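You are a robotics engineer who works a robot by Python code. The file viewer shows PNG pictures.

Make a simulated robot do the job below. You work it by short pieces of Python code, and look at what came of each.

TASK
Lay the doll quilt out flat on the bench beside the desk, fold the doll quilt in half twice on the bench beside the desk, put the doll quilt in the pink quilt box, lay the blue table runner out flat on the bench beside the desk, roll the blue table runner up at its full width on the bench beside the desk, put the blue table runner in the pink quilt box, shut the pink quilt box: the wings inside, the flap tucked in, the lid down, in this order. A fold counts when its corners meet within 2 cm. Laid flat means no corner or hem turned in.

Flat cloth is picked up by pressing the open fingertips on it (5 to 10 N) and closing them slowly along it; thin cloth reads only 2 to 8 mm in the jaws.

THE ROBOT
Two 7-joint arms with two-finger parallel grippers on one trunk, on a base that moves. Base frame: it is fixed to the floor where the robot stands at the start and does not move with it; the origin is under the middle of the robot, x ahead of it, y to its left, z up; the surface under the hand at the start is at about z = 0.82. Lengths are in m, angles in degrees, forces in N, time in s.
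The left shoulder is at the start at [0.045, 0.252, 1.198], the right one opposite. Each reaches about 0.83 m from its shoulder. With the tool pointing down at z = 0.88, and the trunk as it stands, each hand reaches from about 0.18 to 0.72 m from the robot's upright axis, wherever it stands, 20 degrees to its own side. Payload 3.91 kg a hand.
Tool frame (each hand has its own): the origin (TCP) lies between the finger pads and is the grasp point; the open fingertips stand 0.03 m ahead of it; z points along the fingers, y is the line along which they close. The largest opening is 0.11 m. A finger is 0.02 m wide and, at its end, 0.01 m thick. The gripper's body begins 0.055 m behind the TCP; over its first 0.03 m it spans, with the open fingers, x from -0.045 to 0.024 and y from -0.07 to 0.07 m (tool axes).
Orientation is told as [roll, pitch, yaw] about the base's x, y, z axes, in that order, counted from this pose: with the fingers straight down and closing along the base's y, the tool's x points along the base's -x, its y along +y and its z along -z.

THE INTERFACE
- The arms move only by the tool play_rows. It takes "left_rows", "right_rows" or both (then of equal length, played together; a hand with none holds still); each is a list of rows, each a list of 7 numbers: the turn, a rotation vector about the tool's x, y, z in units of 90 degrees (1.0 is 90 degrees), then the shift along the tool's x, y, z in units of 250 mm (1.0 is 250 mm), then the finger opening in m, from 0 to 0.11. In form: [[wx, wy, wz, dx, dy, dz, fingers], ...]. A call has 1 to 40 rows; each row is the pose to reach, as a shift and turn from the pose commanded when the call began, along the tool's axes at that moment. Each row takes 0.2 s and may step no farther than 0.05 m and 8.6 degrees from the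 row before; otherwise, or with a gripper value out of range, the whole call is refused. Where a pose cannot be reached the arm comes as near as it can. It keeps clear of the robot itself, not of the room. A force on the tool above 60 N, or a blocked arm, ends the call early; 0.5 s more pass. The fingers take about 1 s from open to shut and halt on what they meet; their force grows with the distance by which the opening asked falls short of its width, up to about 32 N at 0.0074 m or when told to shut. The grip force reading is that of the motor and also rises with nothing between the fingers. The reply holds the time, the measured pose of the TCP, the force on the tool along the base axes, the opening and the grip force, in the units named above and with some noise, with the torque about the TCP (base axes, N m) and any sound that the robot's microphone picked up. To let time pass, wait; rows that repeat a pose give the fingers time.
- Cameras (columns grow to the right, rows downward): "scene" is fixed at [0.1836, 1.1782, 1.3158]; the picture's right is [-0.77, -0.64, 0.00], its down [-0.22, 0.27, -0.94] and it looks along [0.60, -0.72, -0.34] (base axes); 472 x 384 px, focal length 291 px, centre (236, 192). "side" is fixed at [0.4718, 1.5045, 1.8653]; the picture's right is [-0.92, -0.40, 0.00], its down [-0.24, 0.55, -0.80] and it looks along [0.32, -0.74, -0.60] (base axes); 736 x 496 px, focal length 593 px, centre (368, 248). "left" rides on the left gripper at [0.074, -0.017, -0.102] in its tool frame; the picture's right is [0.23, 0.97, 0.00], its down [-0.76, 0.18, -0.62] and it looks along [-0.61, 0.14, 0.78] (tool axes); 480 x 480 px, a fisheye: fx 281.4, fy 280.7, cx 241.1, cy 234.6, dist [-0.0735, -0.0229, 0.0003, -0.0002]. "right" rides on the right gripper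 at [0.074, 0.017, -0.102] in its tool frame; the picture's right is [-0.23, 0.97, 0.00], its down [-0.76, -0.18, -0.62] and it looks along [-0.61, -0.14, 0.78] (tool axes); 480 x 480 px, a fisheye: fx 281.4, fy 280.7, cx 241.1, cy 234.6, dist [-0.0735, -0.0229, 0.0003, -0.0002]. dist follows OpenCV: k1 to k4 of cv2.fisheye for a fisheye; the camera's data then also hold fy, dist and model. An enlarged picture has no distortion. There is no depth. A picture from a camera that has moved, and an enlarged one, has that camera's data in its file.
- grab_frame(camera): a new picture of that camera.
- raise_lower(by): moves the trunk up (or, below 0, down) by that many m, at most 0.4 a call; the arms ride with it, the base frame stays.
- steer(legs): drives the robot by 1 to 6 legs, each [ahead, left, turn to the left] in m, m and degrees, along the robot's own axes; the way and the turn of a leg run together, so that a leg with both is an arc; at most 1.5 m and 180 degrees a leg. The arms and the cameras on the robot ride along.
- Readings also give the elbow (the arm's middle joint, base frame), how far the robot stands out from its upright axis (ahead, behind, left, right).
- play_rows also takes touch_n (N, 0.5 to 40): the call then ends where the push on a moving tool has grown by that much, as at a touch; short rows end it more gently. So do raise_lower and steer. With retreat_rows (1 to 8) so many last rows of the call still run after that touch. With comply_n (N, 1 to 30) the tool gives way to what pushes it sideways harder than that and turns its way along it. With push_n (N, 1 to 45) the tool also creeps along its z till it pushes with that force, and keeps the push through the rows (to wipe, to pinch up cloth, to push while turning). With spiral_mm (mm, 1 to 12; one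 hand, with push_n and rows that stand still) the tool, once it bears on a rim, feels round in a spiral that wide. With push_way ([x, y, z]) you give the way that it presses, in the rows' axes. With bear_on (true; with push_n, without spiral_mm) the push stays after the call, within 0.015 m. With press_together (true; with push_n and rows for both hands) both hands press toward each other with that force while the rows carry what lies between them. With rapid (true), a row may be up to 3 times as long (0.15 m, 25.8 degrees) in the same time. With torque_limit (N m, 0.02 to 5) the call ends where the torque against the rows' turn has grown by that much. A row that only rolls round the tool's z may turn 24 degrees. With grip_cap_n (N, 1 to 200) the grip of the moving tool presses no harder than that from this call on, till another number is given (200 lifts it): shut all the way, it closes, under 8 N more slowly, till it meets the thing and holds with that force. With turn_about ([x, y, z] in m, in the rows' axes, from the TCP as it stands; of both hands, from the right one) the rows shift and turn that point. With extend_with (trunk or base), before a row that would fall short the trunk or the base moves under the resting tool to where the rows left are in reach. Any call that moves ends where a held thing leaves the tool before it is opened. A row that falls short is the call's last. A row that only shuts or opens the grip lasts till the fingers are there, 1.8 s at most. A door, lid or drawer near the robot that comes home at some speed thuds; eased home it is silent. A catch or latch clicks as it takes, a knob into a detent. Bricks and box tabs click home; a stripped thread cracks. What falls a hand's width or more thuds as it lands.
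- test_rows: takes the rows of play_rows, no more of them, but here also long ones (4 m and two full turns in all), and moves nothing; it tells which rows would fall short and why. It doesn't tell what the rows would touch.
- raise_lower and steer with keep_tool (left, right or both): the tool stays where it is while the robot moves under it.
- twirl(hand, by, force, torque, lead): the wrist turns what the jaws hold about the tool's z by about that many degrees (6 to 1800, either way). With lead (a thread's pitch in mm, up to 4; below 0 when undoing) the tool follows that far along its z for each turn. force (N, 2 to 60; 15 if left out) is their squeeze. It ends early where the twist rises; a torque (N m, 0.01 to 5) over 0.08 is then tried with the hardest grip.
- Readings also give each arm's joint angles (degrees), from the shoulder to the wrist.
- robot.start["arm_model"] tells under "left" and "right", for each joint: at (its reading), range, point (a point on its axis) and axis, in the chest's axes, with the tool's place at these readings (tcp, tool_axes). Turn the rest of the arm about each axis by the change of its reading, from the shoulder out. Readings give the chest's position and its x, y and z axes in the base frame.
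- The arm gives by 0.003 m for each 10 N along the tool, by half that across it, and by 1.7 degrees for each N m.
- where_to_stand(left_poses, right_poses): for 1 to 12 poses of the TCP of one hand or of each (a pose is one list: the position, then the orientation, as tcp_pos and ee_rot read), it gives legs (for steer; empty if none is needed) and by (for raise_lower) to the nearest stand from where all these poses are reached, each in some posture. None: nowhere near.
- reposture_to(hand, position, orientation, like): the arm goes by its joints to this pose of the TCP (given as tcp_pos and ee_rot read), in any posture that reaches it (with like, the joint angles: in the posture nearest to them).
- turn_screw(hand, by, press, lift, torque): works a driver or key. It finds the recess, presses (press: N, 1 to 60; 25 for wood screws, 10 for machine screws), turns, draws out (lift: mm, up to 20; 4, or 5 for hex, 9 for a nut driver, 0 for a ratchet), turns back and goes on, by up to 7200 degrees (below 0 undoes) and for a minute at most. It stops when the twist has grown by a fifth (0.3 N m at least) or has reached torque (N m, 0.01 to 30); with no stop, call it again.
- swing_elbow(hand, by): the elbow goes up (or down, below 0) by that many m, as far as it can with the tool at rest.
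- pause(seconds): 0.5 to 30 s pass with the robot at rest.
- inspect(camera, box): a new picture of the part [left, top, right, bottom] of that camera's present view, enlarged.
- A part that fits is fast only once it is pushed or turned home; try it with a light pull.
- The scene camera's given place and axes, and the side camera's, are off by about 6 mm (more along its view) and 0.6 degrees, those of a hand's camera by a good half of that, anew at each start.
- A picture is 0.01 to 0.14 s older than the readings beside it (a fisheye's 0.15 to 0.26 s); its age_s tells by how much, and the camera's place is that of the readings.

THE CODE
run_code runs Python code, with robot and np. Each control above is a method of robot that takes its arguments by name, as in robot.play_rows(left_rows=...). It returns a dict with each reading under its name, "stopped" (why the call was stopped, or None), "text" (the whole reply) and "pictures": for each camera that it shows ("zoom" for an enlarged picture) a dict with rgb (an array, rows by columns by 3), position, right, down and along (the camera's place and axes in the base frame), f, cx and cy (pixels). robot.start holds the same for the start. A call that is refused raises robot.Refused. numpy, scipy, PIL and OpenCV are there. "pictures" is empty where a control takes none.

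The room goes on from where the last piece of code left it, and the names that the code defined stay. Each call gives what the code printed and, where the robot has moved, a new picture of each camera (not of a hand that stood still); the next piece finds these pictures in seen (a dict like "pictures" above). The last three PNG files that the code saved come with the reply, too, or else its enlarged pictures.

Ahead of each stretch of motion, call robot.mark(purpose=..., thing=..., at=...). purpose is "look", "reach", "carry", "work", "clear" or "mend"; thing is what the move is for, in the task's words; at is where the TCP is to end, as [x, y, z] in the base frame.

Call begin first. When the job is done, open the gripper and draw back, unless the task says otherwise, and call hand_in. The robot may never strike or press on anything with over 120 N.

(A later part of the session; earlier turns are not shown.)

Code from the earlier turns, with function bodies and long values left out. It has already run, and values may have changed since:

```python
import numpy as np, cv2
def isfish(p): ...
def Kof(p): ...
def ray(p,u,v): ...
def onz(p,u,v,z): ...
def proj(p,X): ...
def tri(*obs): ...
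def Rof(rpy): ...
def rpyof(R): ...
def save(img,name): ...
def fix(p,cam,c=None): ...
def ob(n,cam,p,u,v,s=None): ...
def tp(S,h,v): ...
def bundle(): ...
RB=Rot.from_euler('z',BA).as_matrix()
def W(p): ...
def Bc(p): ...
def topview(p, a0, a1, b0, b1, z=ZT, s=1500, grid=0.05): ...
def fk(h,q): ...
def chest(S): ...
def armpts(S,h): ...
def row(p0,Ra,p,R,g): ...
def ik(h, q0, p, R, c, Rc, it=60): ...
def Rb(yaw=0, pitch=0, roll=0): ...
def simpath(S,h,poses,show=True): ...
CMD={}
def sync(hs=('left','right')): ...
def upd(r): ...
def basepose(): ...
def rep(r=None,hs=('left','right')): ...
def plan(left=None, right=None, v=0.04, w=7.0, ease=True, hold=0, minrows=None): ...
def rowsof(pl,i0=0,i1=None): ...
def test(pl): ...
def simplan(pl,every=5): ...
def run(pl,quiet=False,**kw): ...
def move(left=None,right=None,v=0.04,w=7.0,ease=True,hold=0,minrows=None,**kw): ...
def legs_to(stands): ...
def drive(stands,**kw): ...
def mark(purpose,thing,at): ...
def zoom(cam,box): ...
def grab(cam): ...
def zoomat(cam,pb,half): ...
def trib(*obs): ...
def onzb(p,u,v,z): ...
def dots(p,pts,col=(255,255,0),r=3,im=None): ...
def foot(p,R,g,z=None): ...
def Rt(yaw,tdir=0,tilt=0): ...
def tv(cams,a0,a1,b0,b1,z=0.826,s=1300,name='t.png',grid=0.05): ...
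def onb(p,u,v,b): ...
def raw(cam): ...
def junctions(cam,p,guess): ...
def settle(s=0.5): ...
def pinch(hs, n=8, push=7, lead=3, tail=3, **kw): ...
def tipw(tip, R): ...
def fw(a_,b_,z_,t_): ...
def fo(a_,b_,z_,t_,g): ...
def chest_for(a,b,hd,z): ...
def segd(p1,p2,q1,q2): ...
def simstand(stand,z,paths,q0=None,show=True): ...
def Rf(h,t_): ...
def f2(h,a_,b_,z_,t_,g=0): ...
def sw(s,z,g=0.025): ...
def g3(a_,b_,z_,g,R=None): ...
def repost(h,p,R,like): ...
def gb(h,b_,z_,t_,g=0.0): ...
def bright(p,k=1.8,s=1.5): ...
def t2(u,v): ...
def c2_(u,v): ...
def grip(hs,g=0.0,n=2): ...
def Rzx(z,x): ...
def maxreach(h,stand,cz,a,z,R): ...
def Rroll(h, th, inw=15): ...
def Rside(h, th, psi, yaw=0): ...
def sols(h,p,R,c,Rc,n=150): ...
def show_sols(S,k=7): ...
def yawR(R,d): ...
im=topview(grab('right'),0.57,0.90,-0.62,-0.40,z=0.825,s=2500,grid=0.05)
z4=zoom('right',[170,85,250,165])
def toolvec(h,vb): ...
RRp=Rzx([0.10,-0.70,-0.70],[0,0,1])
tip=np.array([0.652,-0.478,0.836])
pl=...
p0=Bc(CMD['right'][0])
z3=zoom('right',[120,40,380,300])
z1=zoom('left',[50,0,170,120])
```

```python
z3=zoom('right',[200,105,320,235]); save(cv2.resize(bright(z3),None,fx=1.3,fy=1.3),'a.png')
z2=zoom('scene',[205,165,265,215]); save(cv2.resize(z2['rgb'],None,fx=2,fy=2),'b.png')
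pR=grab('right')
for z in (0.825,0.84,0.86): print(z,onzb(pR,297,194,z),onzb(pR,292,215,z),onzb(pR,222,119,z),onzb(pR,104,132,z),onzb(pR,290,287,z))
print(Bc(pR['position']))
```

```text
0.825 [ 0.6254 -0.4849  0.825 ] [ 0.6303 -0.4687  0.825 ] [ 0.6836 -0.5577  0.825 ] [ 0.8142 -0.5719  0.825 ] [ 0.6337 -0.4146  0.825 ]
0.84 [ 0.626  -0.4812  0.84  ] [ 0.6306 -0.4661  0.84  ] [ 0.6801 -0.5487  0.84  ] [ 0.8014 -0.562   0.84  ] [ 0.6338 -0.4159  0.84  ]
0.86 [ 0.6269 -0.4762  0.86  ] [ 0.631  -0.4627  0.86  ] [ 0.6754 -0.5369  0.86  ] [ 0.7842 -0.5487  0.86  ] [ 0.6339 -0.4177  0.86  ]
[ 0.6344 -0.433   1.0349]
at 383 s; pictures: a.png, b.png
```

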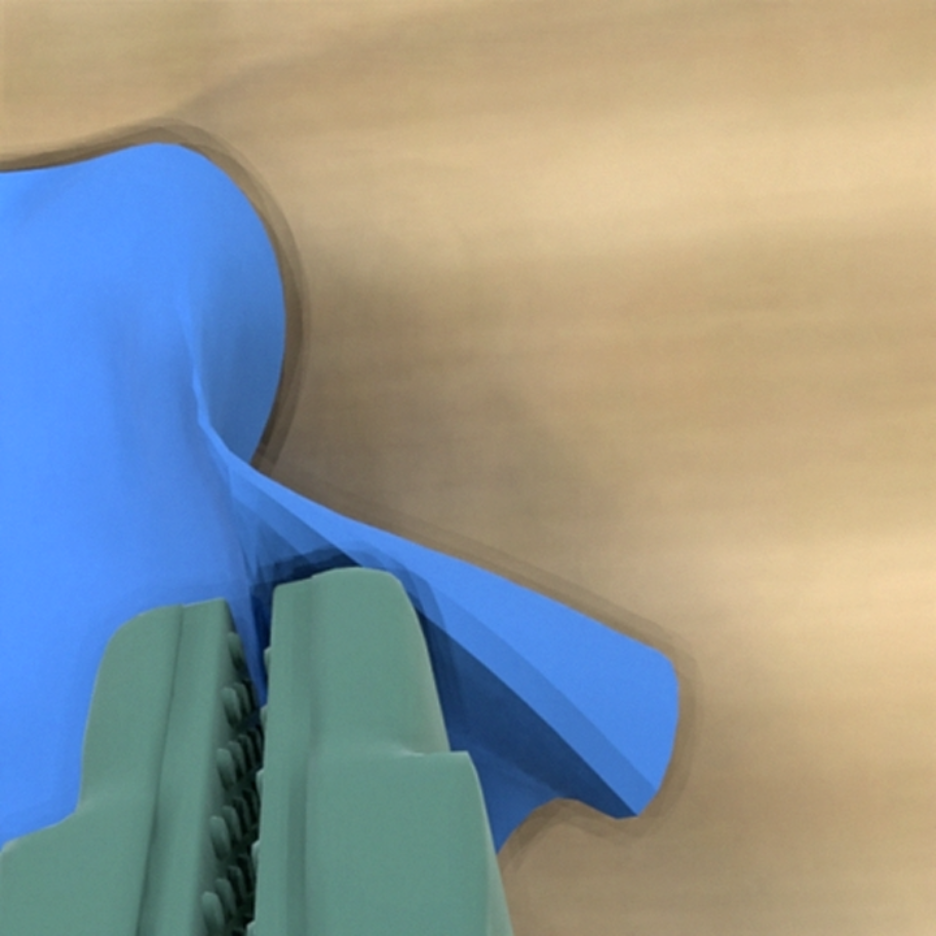

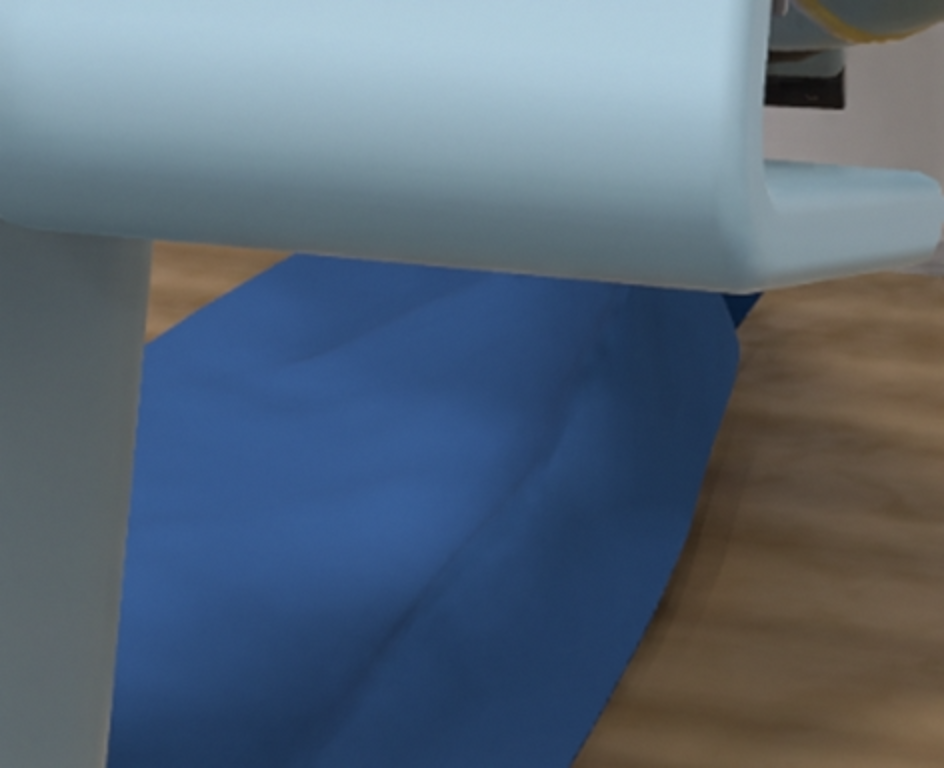

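```python
pl=plan(right=[((0.645,-0.462,0.936),RRp,0),((0.662,-0.435,0.928),RRp,0),((0.682,-0.405,0.900),RRp,0),((0.695,-0.388,0.872),RRp,0),((0.70,-0.380,0.857),RRp,0)],v=0.014,hold=1)
mark('mend','blue table runner (tucked far hem)',(0.70,-0.38,0.857))
if test(pl): r=run(pl)
z3=zoom('right',[100,20,400,300]); save(cv2.resize(bright(z3),None,fx=1.3,fy=1.3),'a.png')
z1=zoom('left',[30,0,200,170]); save(cv2.resize(z1['rgb'],None,fx=1.8,fy=1.8),'c.png')
```

```text
15 rows: every row is in reach
  >> right joints allow a turn about the tool's z of [240.0, -100.0]
  >> stops so far 1
t 386.0 base [  0.74    0.288 -89.658] chest [0.7925, 0.8122, 1.2056] out [0.695, 0.28, 0.63, 0.364]
  right p [ 0.7012 -0.378   0.8538] z [ 0.1 -0.7 -0.7] y [-0.99 -0.14 -0.01] F [ 0.2 -0.7  1.8] w 0.0022 gf 7.0 elb [ 0.44 -0.06  1.07] q [  87   13  -90   68   28  -52 -110]
   (15 rows, wall 12s)
at 386 s; pictures: scene, right, side, a.png, c.png
```

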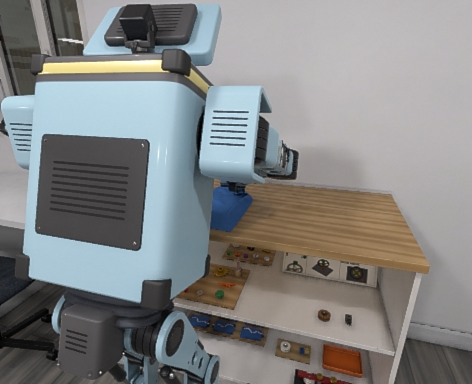

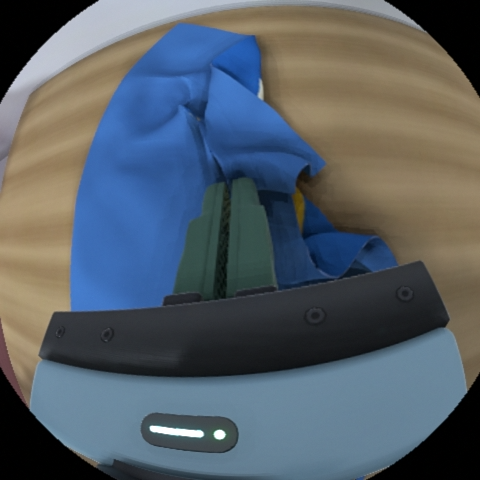

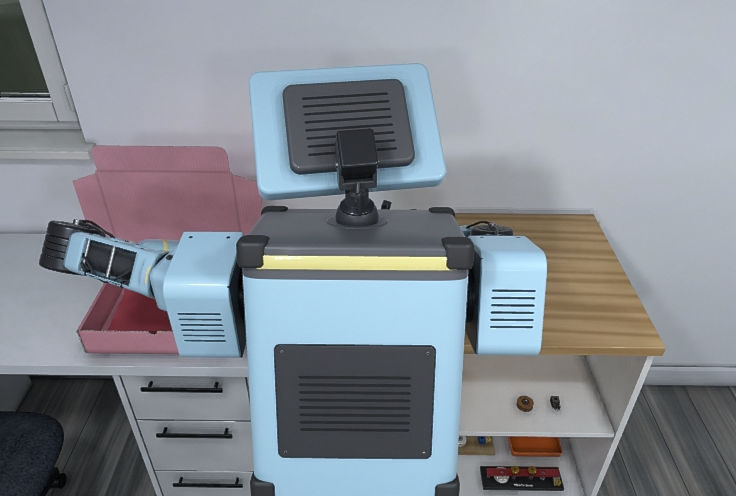

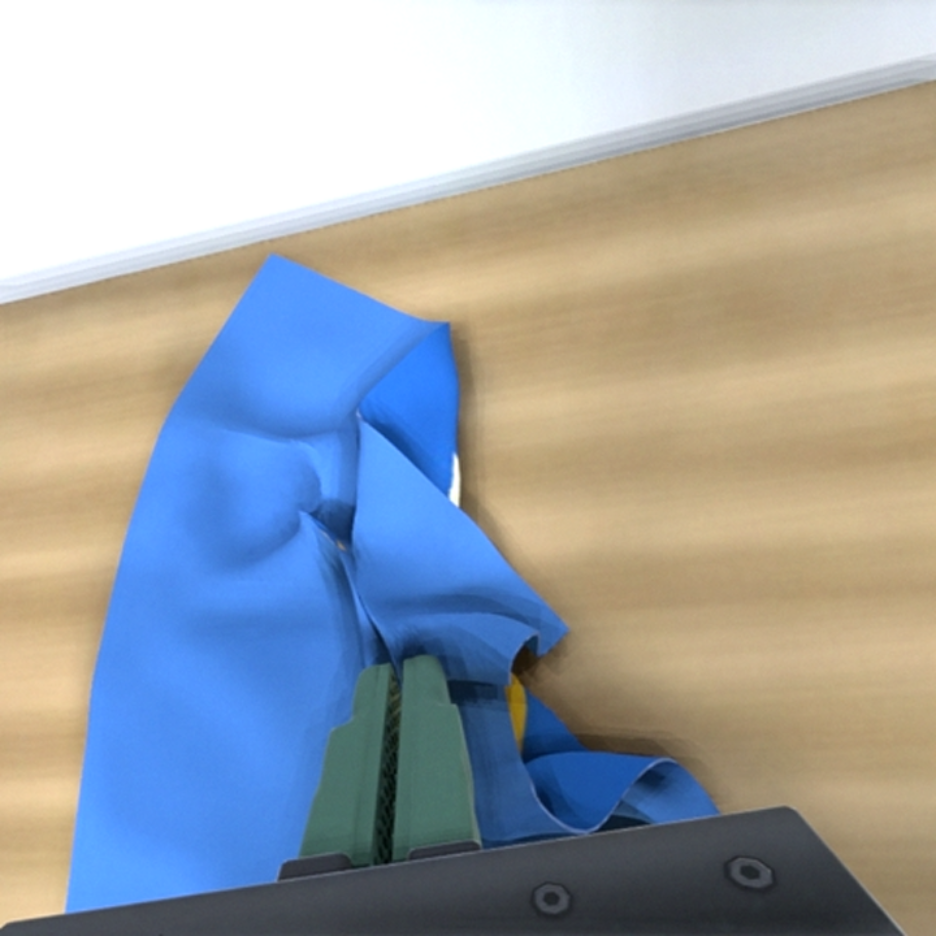

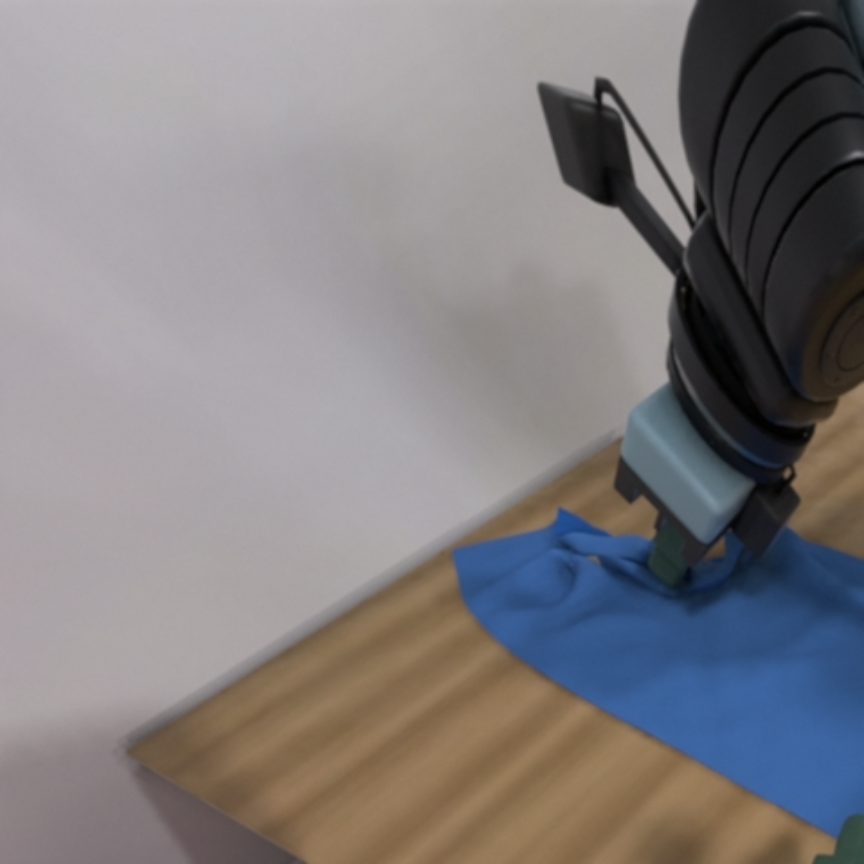

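```python
z3=zoom('right',[270,120,350,200]); save(cv2.resize(bright(z3),None,fx=1.2,fy=1.2),'a.png')
im=topview(grab('right'),0.56,0.90,-0.62,-0.30,z=0.828,s=2500,grid=0.05); save(im,'b.png')
z2=zoom('scene',[205,170,275,235]); save(cv2.resize(z2['rgb'],None,fx=2,fy=2),'c.png')
pR=grab('right'); pL=grab('left')
print('far left',trib((pR,182,24),(z1,453/1.8,551/1.8)),'peak',trib((pR,255,36),(z1,560/1.8,510/1.8)))
print(onzb(pR,326,166,0.826),onzb(pR,314,176,0.826))
```

```text
far left (array([ 0.7593, -0.587 ,  0.8183]), array([0.3, 0.3])) peak (array([ 0.6898, -0.5279,  0.8316]), array([0.6, 0.6]))
[ 0.6553 -0.4162  0.826 ] [ 0.663  -0.4103  0.826 ]
at 386 s; pictures: a.png, b.png, c.png
```

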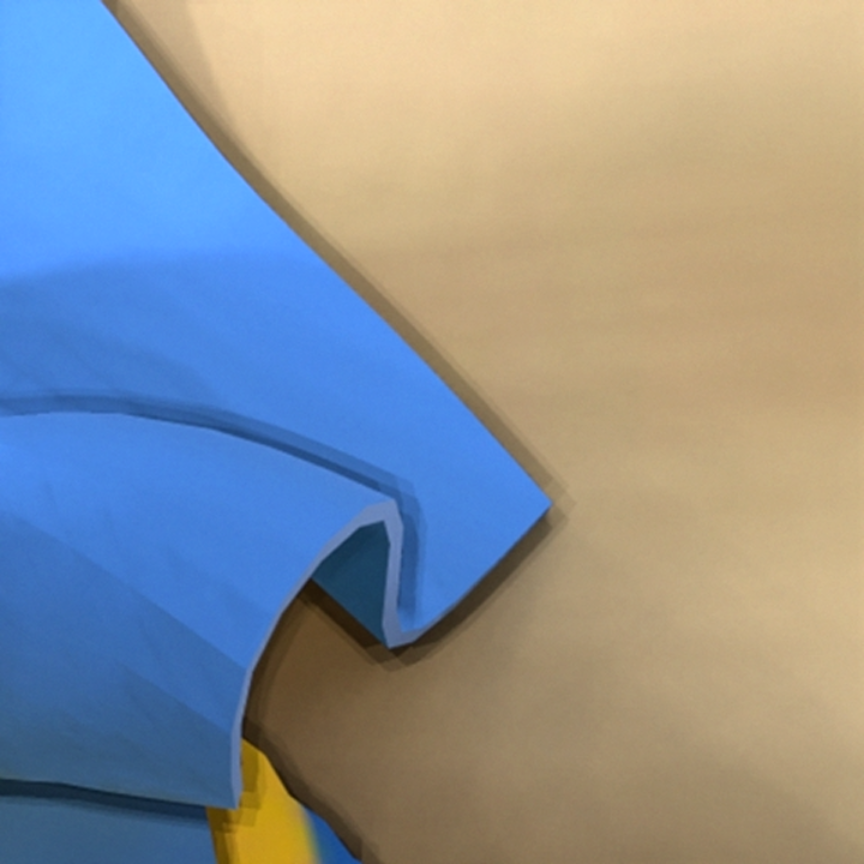

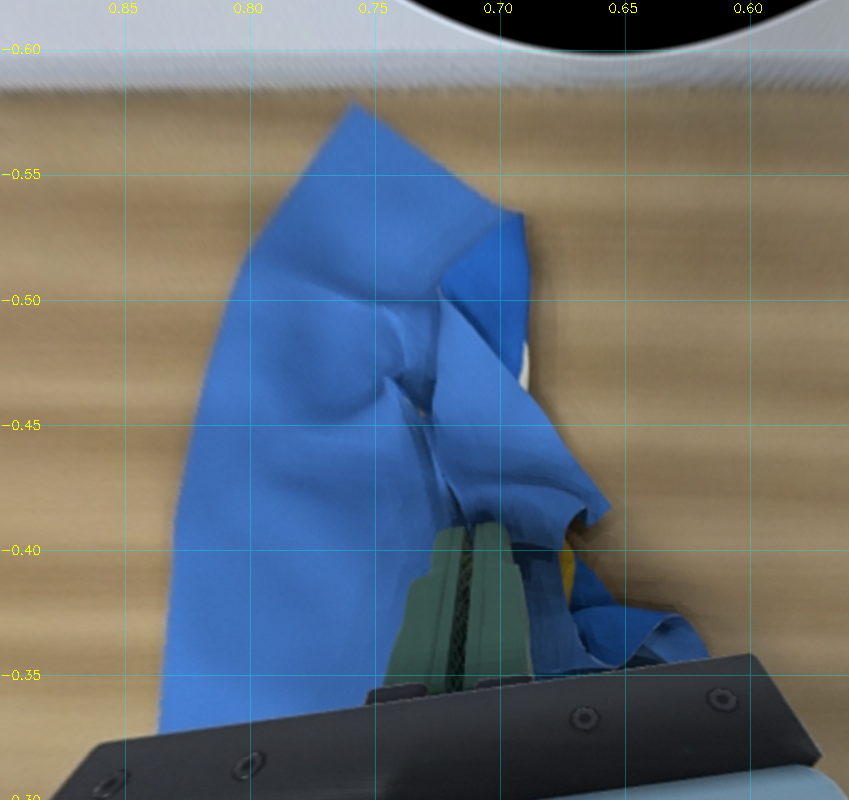

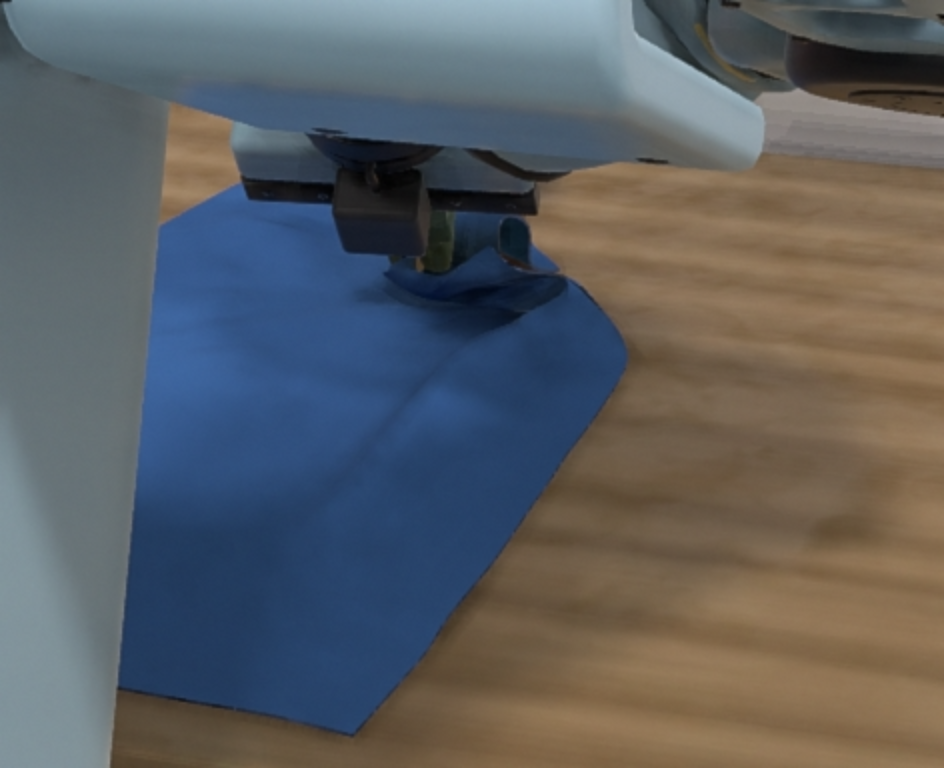

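```python
def Rfw(toe,tilt):
    # fingers point forward and down (tilt from upright), turned by toe (positive: toward +a), camera up
    t=np.radians(tilt); k=np.radians(toe)
    return Rzx([np.sin(t)*np.sin(k),-np.sin(t)*np.cos(k),-np.cos(t)],[0,0,1])
p0=Bc(CMD['right'][0]); pl0=Bc(CMD['left'][0])
mark('mend','blue table runner (pleats at the far end)',(0.672,-0.41,0.89))
r=move(right=[(p0+[0,0,0.002],RRp,0.022)],minrows=2,quiet=True)
RA=Rfw(-12,42); LA=Rfw(-25,48)
pl=plan(right=[(p0+[-0.003,0.004,0.04],RRp,0.022),(tipw((0.674,-0.429,0.868),RA),RA,0.0)],
        left=[((0.89,-0.22,0.945),Rzx([-0.55,-0.6,-0.58],[-0.3,0,1]),0.02),((0.875,-0.38,0.93),LA,0.0)],v=0.035)
if test(pl):
    r=run(pl)
    r=robot.raise_lower(by=-0.11,keep_tool='both'); upd(r); sync(); rep(r)
    im=topview(grab('right'),0.56,0.90,-0.62,-0.30,z=0.828,s=2500,grid=0.05); save(im,'b.png')
```

```text
11 rows: every row is in reach
  >> left joints allow a turn about the tool's z of [100.0, -360.0]
  >> right joints allow a turn about the tool's z of [290.0, -80.0]
  >> stops so far 1
t 389.9 base [  0.74    0.288 -89.658] chest [0.7926, 0.8121, 1.2051] out [0.722, 0.28, 0.461, 0.327]
  left p [ 0.8782 -0.3784  0.9311] z [-0.32 -0.67 -0.67] y [-0.91  0.42  0.  ] F [-0.2  0.3  0.6] w 0.0 gf 24.9 elb [ 1.12 -0.07  1.22] q [ 117   27 -128   84   44  -23 -106]
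  right p [ 0.6793 -0.4074  0.887 ] z [-0.14 -0.65 -0.75] y [-0.98  0.21 -0.01] F [-0.3  0.1  1. ] w 0.0 gf 24.3 elb [ 0.48 -0.07  1.09] q [  91    6  -88   57   33  -65 -103]
   (11 rows, wall 5s)
  >> stops so far 1
t 392.2 base [  0.74    0.288 -89.658] chest [0.8041, 0.7836, 1.0926] out [0.723, 0.307, 0.486, 0.366]
  left p [ 0.878  -0.3787  0.9313] z [-0.31 -0.67 -0.67] y [-0.9   0.43 -0.  ] F [-0.1 -0.2 -0.5] w 0.0 gf 24.5 elb [ 1.15 -0.06  1.18] q [ 144   32 -127   97   61  -29 -116]
  right p [ 0.6794 -0.4078  0.8869] z [-0.13 -0.65 -0.75] y [-0.98  0.21 -0.01] F [ 0.4  0.4 -0.8] w 0.0 gf 24.9 elb [ 0.45 -0.11  1.02] q [ 109   12  -81   75   37  -81 -104]
at 392 s; pictures: scene, right, left, side, b.png
```

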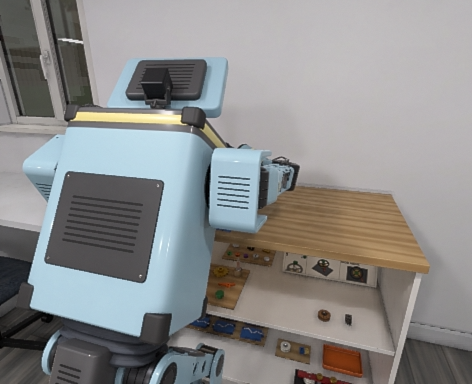

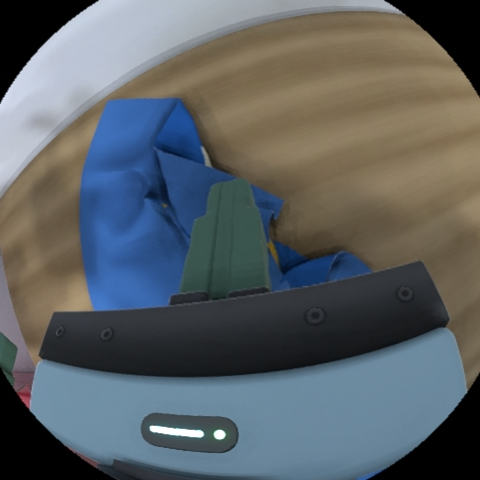

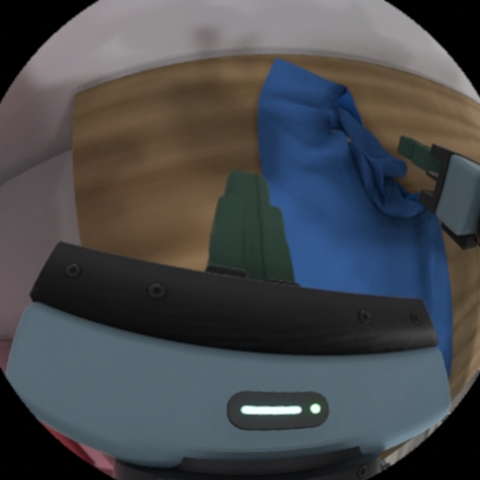

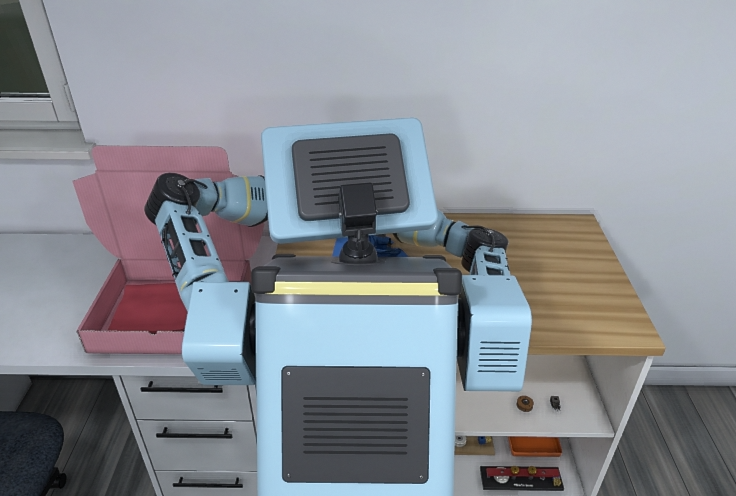

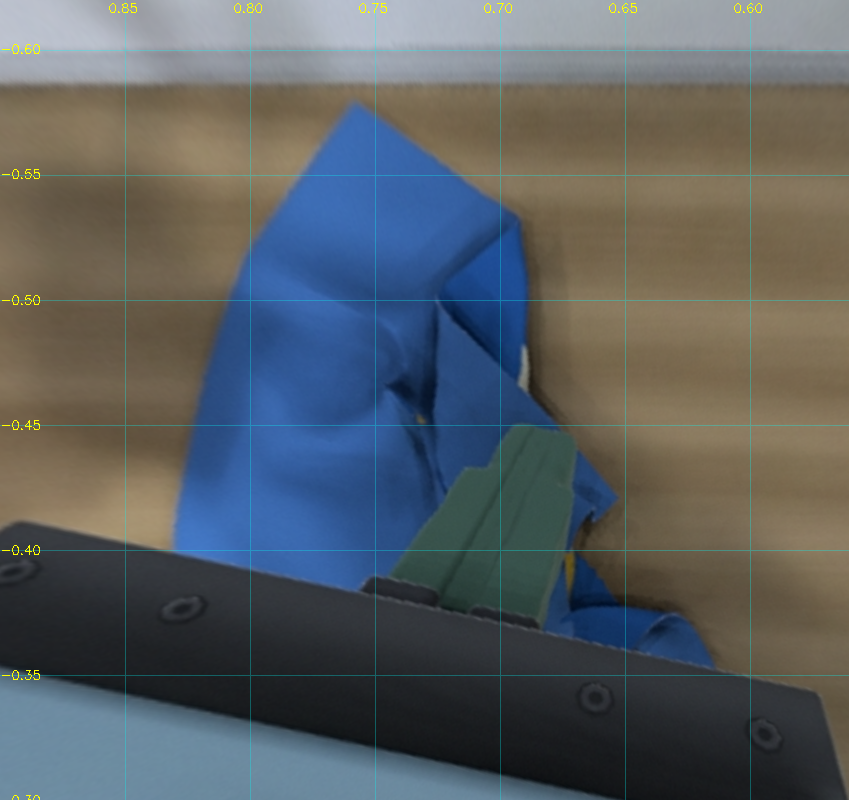

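```python
RB1=Rfw(3,45); RB2=Rfw(16,50); RB3=Rfw(22,53)
tip=np.array([0.664,-0.430,0.834])
r=move(right=[(tipw(tip,RA),RA,0)],v=0.014,quiet=True); rep(r,['right'])
pl=plan(right=[(tipw(tip,RA),RA,0),(tipw((0.625,-0.457,0.834),RB1),RB1,0),(tipw((0.609,-0.512,0.8345),RB2),RB2,0),(tipw((0.619,-0.562,0.835),RB3),RB3,0)],v=0.011,minrows=[5,1,1,1],hold=1)
if test(pl):
    r=run(pl,push_n=4,push_way=toolvec('right',(0,0,-1)))
    im=topview(grab('left'),0.56,0.90,-0.62,-0.25,z=0.826,s=2300,grid=0.05); save(im,'b.png')
```

```text
>> right joints allow a turn about the tool's z of [270.0, -80.0]
  >> stops so far 1
t 393.6 base [  0.74    0.288 -89.658] chest [0.8041, 0.7834, 1.0925] out [0.725, 0.307, 0.486, 0.372]
  right p [ 0.669  -0.4104  0.8556] z [-0.14 -0.65 -0.74] y [-0.98  0.21  0.  ] F [-0.4 -0.4  0.5] w 0.0 gf 24.8 elb [ 0.44 -0.11  1.  ] q [ 106   14  -82   75   35  -79 -104]
23 rows: every row is in reach
  >> right joints allow a turn about the tool's z of [360.0, 0.0]
  >> stops so far 1
t 398.4 base [  0.74    0.288 -89.658] chest [0.8039, 0.7839, 1.0926] out [0.856, 0.307, 0.486, 0.362]
  right p [ 0.6108 -0.5388  0.8492] z [ 0.3  -0.74 -0.6 ] y [-0.93 -0.38  0.  ] F [0.5 0.4 1.7] w 0.0 gf 24.6 elb [ 0.45 -0.11  1.01] q [ 107   12  -82   37   73  -30 -174]
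   (23 rows, wall 17s)
at 398 s; pictures: scene, right, side, b.png
```

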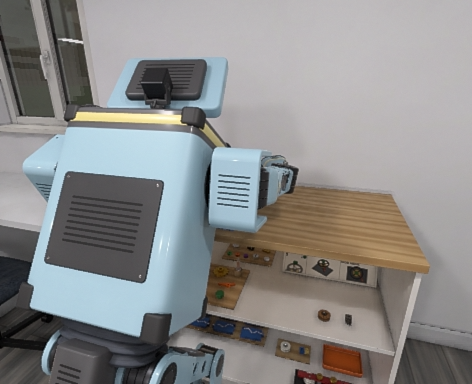

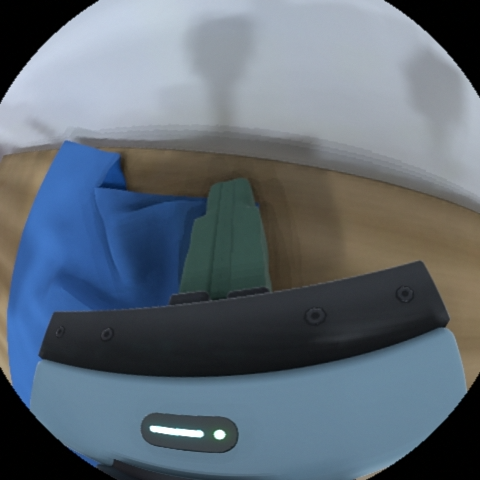

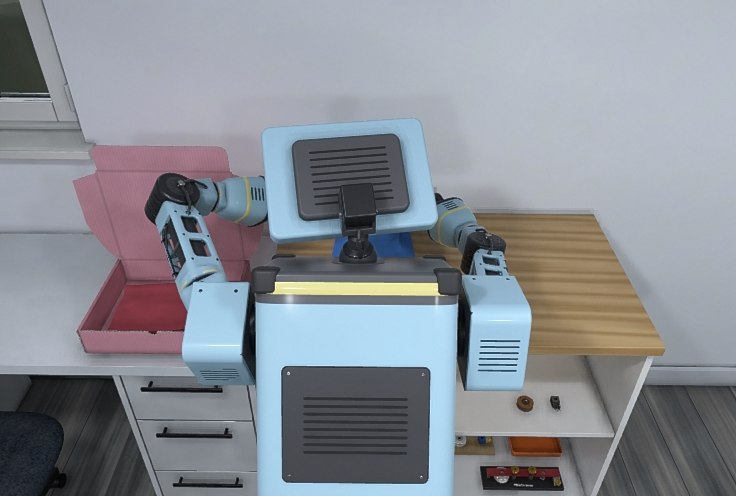

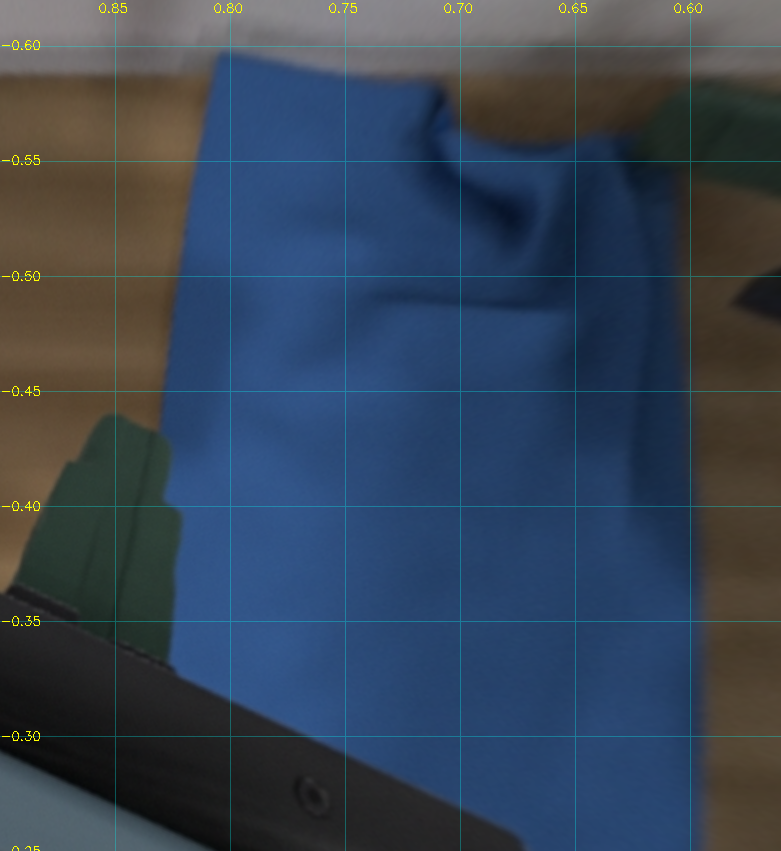

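```python
LB=Rfw(-22,56); LB2=Rfw(-14,56)
tip=np.array([0.797,-0.549,0.835])
mark('mend','blue table runner (pleat in the far hem)',tipw((0.845,-0.54,0.835),LB2))
pl=plan(left=[(tipw((0.812,-0.52,0.868),LB),LB,0),(tipw(tip,LB),LB,0)],v=[0.03,0.014])
if test(pl):
    r=run(pl)
    pR_=Bc(CMD['right'][0]); RRh=CMD['right'][1]
    pl=plan(left=[(tipw(tip,LB),LB,0),(tipw((0.842,-0.540,0.835),LB2),LB2,0)],right=[(pR_,RRh,0),(pR_,RRh,0)],v=0.008,minrows=[5,1],hold=1)
    print(toolvec('left',(0,0,-1)),toolvec('right',(0,0,-1)))
    if test(pl):
        r=run(pl,push_n=4,push_way=[-0.81,0,0.58])
```

```text
10 rows: every row is in reach
  >> left joints allow a turn about the tool's z of [30.0, -360.0]
  >> stops so far 1
t 400.6 base [  0.74    0.288 -89.658] chest [0.8041, 0.7837, 1.0921] out [0.857, 0.307, 0.335, 0.36]
  left p [ 0.8051 -0.5257  0.8516] z [-0.31 -0.77 -0.56] y [-0.93  0.38  0.  ] F [ 0.1  1.3 -0.4] w 0.0 gf 25.5 elb [ 1.   -0.12  1.05] q [ 118    5 -118   41   80  -17 -145]
   (10 rows, wall 7s)
[-0.8290375725550418, -1.1102230246251565e-16, 0.559192903470747] [-0.7996846584870906, -0.0010479304507202691, 0.600419310833817]
14 rows: every row is in reach
  >> left joints allow a turn about the tool's z of [90.0, -360.0]
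  >> right joints allow a turn about the tool's z of [350.0, 0.0]
  >> stops so far 1
t 403.6 base [  0.74    0.288 -89.658] chest [0.8037, 0.7841, 1.0921] out [0.857, 0.308, 0.373, 0.36]
  left p [ 0.8453 -0.5163  0.8461] z [-0.2  -0.81 -0.56] y [-0.97  0.24  0.  ] F [-1.  -1.1  4.4] w 0.0 gf 24.6 elb [ 1.04 -0.12  1.06] q [ 120   12 -118   52   52  -23 -113]
  right p [ 0.6106 -0.5391  0.849 ] z [ 0.3  -0.74 -0.6 ] y [-0.93 -0.38  0.  ] F [-0.  -0.6  3.8] w 0.0 gf 25.0 elb [ 0.45 -0.11  1.02] q [ 111   12  -95   37   83  -25 -172]
   (14 rows, wall 12s)
at 404 s; pictures: scene, left, side
```

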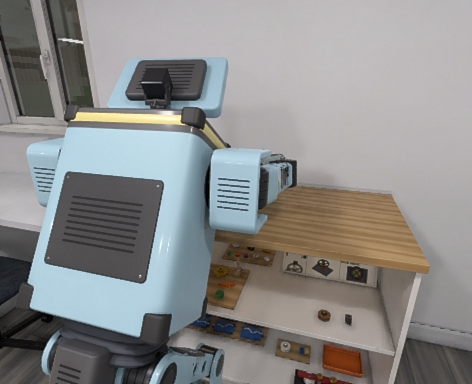

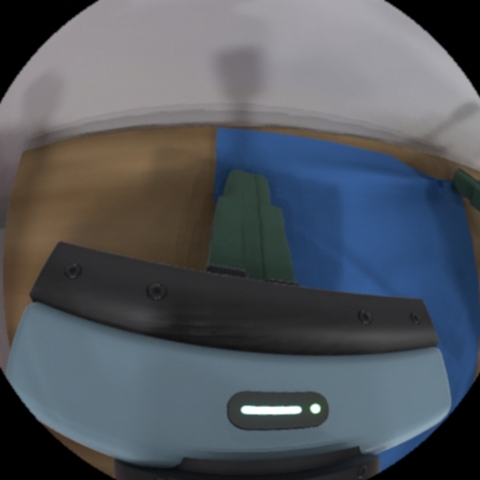

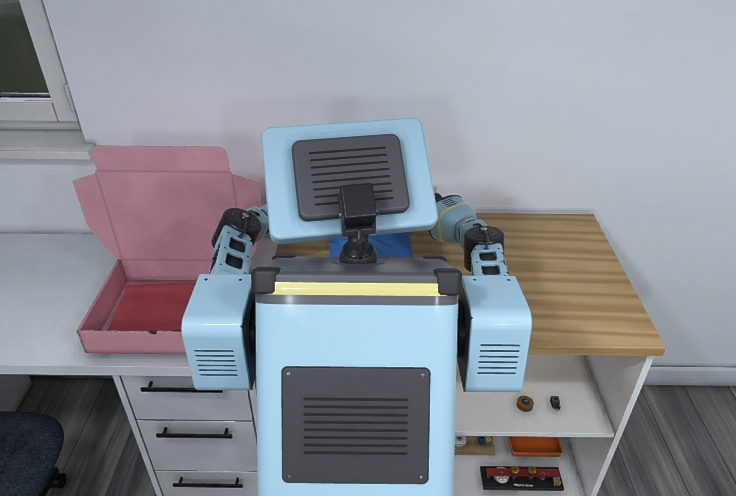

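```python
pL_=Bc(CMD['left'][0]); pR_=Bc(CMD['right'][0])
LV=Rzx([-0.6,-0.55,-0.58],[-0.3,-0.1,1]); RV=Rzx([0.6,-0.55,-0.58],[0.3,-0.1,1])
mark('clear','blue table runner',(0.87,-0.33,1.0))
pl=plan(left=[(pL_+[0,0.002,0.025],None,0),((0.88,-0.33,0.90),LV,0.04)],right=[(pR_+[0,0.002,0.025],None,0),((0.59,-0.33,0.90),RV,0.04)],v=[0.015,0.035])
if test(pl):
    r=run(pl,quiet=True)
    r=robot.raise_lower(by=0.11); upd(r); sync(); rep(r)
    tv(['left','right'],0.55,0.92,-0.62,0.05,z=0.824,s=1300,name='a.png')
```

```text
10 rows: right hand would fall short: row 4, 5, 6, 7 (row 4: joint 7 at its end (1 is at the shoulder); short by 0.007 m and 3.0 degrees; another posture of the arm reaches the last pose; with extend_with the robot looks for a place from which the rows are in reach)
at 404 s; pictures: scene, side
```

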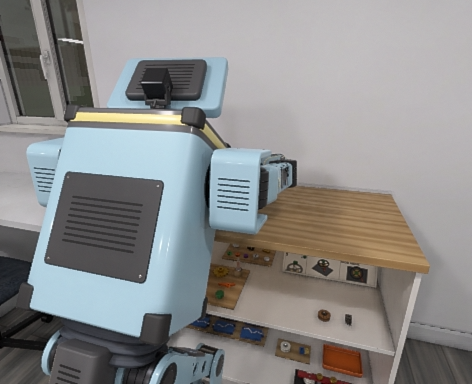

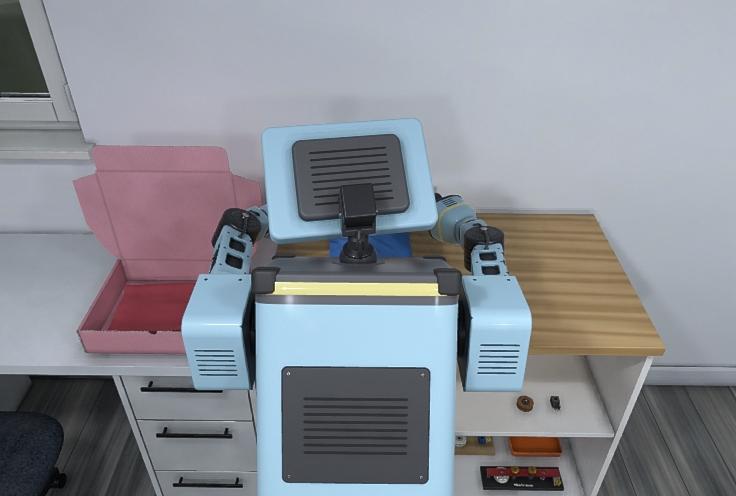

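```python
RV=Rzx([0.25,-0.76,-0.60],[0.35,0,1])
pl=plan(left=[(pL_+[0,0.002,0.025],None,0),((0.88,-0.30,0.89),LV,0.04)],right=[(pR_+[0,0.004,0.025],Rzx([0.27,-0.75,-0.6],[0.1,0,1]),0),((0.61,-0.33,0.89),RV,0.04)],v=[0.015,0.035])
if test(pl):
    r=run(pl,quiet=True)
    r=robot.raise_lower(by=0.11); upd(r); sync(); rep(r)
    tv(['left','right'],0.55,0.92,-0.62,0.05,z=0.824,s=1300,name='a.png')
```

```text
10 rows: every row is in reach
  >> stops so far 1
t 408.7 base [  0.74    0.288 -89.658] chest [0.7922, 0.8106, 1.2074] out [0.659, 0.28, 0.519, 0.51]
  left p [ 0.8811 -0.3007  0.9969] z [-0.6  -0.55 -0.58] y [-0.62  0.78 -0.11] F [ 0.5 -0.6  0.1] w 0.0406 gf 0.1 elb [ 1.18 -0.02  1.28] q [ 131   37 -138  102   11   -5  -92]
  right p [ 0.6093 -0.3315  0.9965] z [ 0.25 -0.76 -0.6 ] y [-0.82 -0.5   0.29] F [-0.6  0.2 -0.3] w 0.0401 gf 0.2 elb [ 0.3  -0.04  1.17] q [ 104   40  -98  104   34  -50 -131]
at 409 s; pictures: scene, right, left, side, a.png
```

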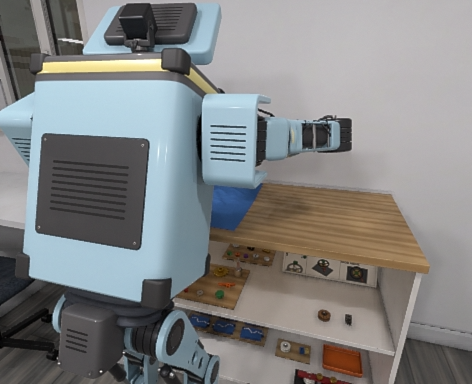

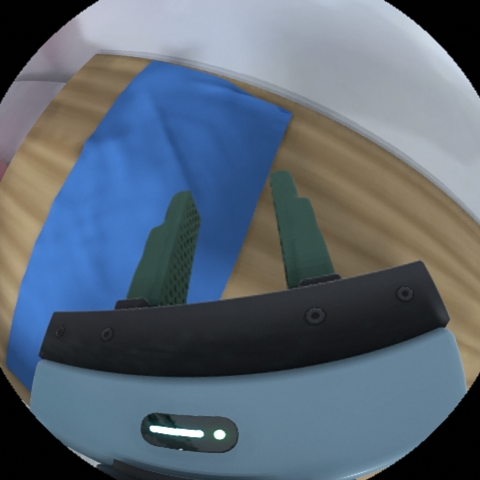

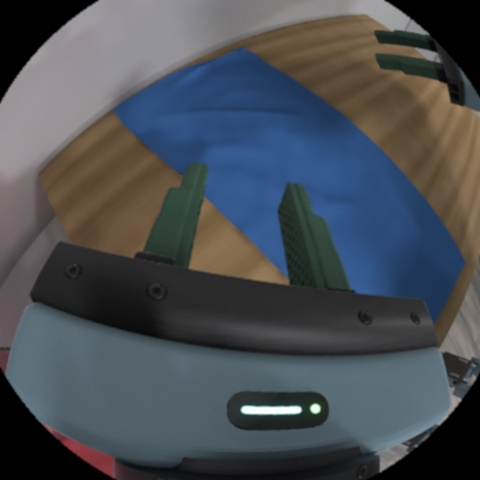

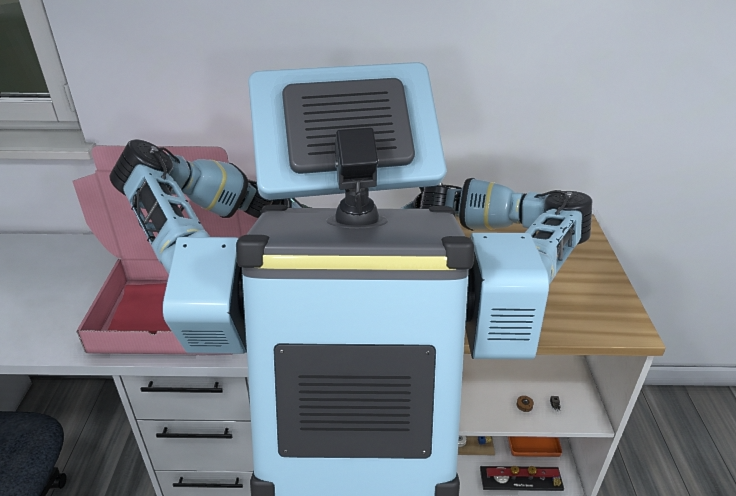

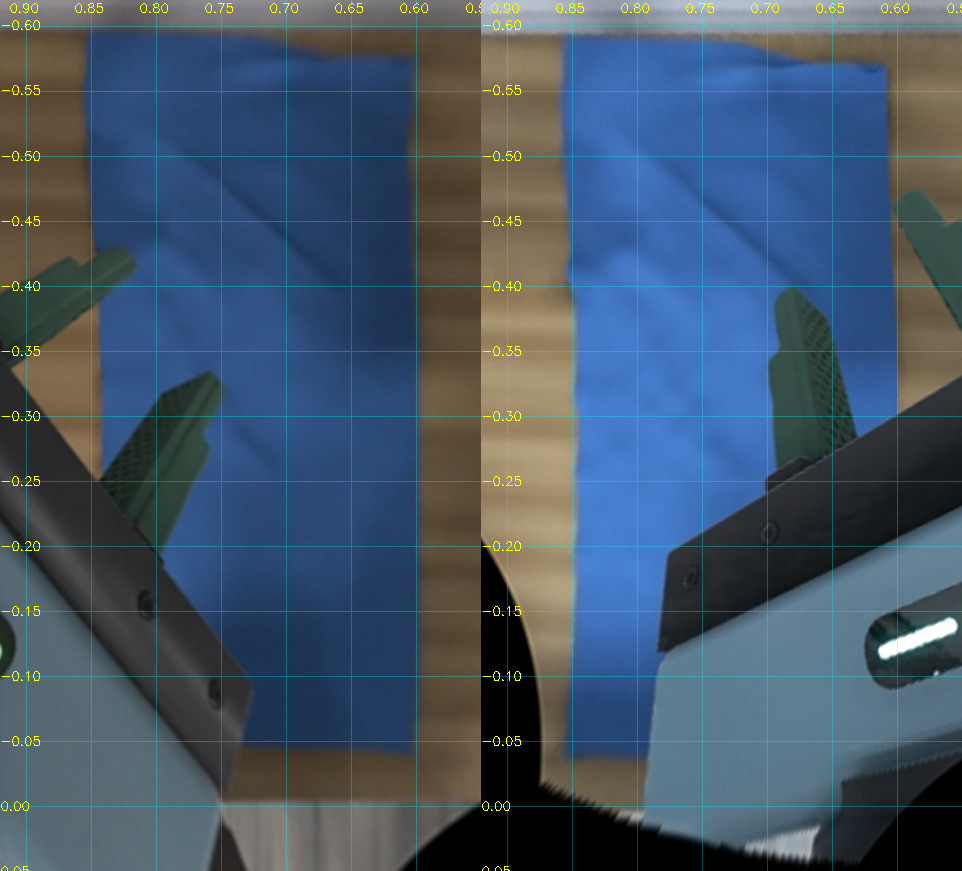

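```python
z3=zoom('right',[205,60,305,150]); save(cv2.resize(bright(z3),None,fx=1.4,fy=1.4),'a.png')
z1=zoom('left',[165,20,275,120]); save(cv2.resize(bright(z1),None,fx=1.4,fy=1.4),'b.png')
z4=zoom('side',[320,205,440,285]); 
z2=zoom('scene',[205,170,275,240]); save(cv2.resize(z2['rgb'],None,fx=2,fy=2),'c.png')
```

```text
at 409 s; pictures: a.png, b.png, c.png
```

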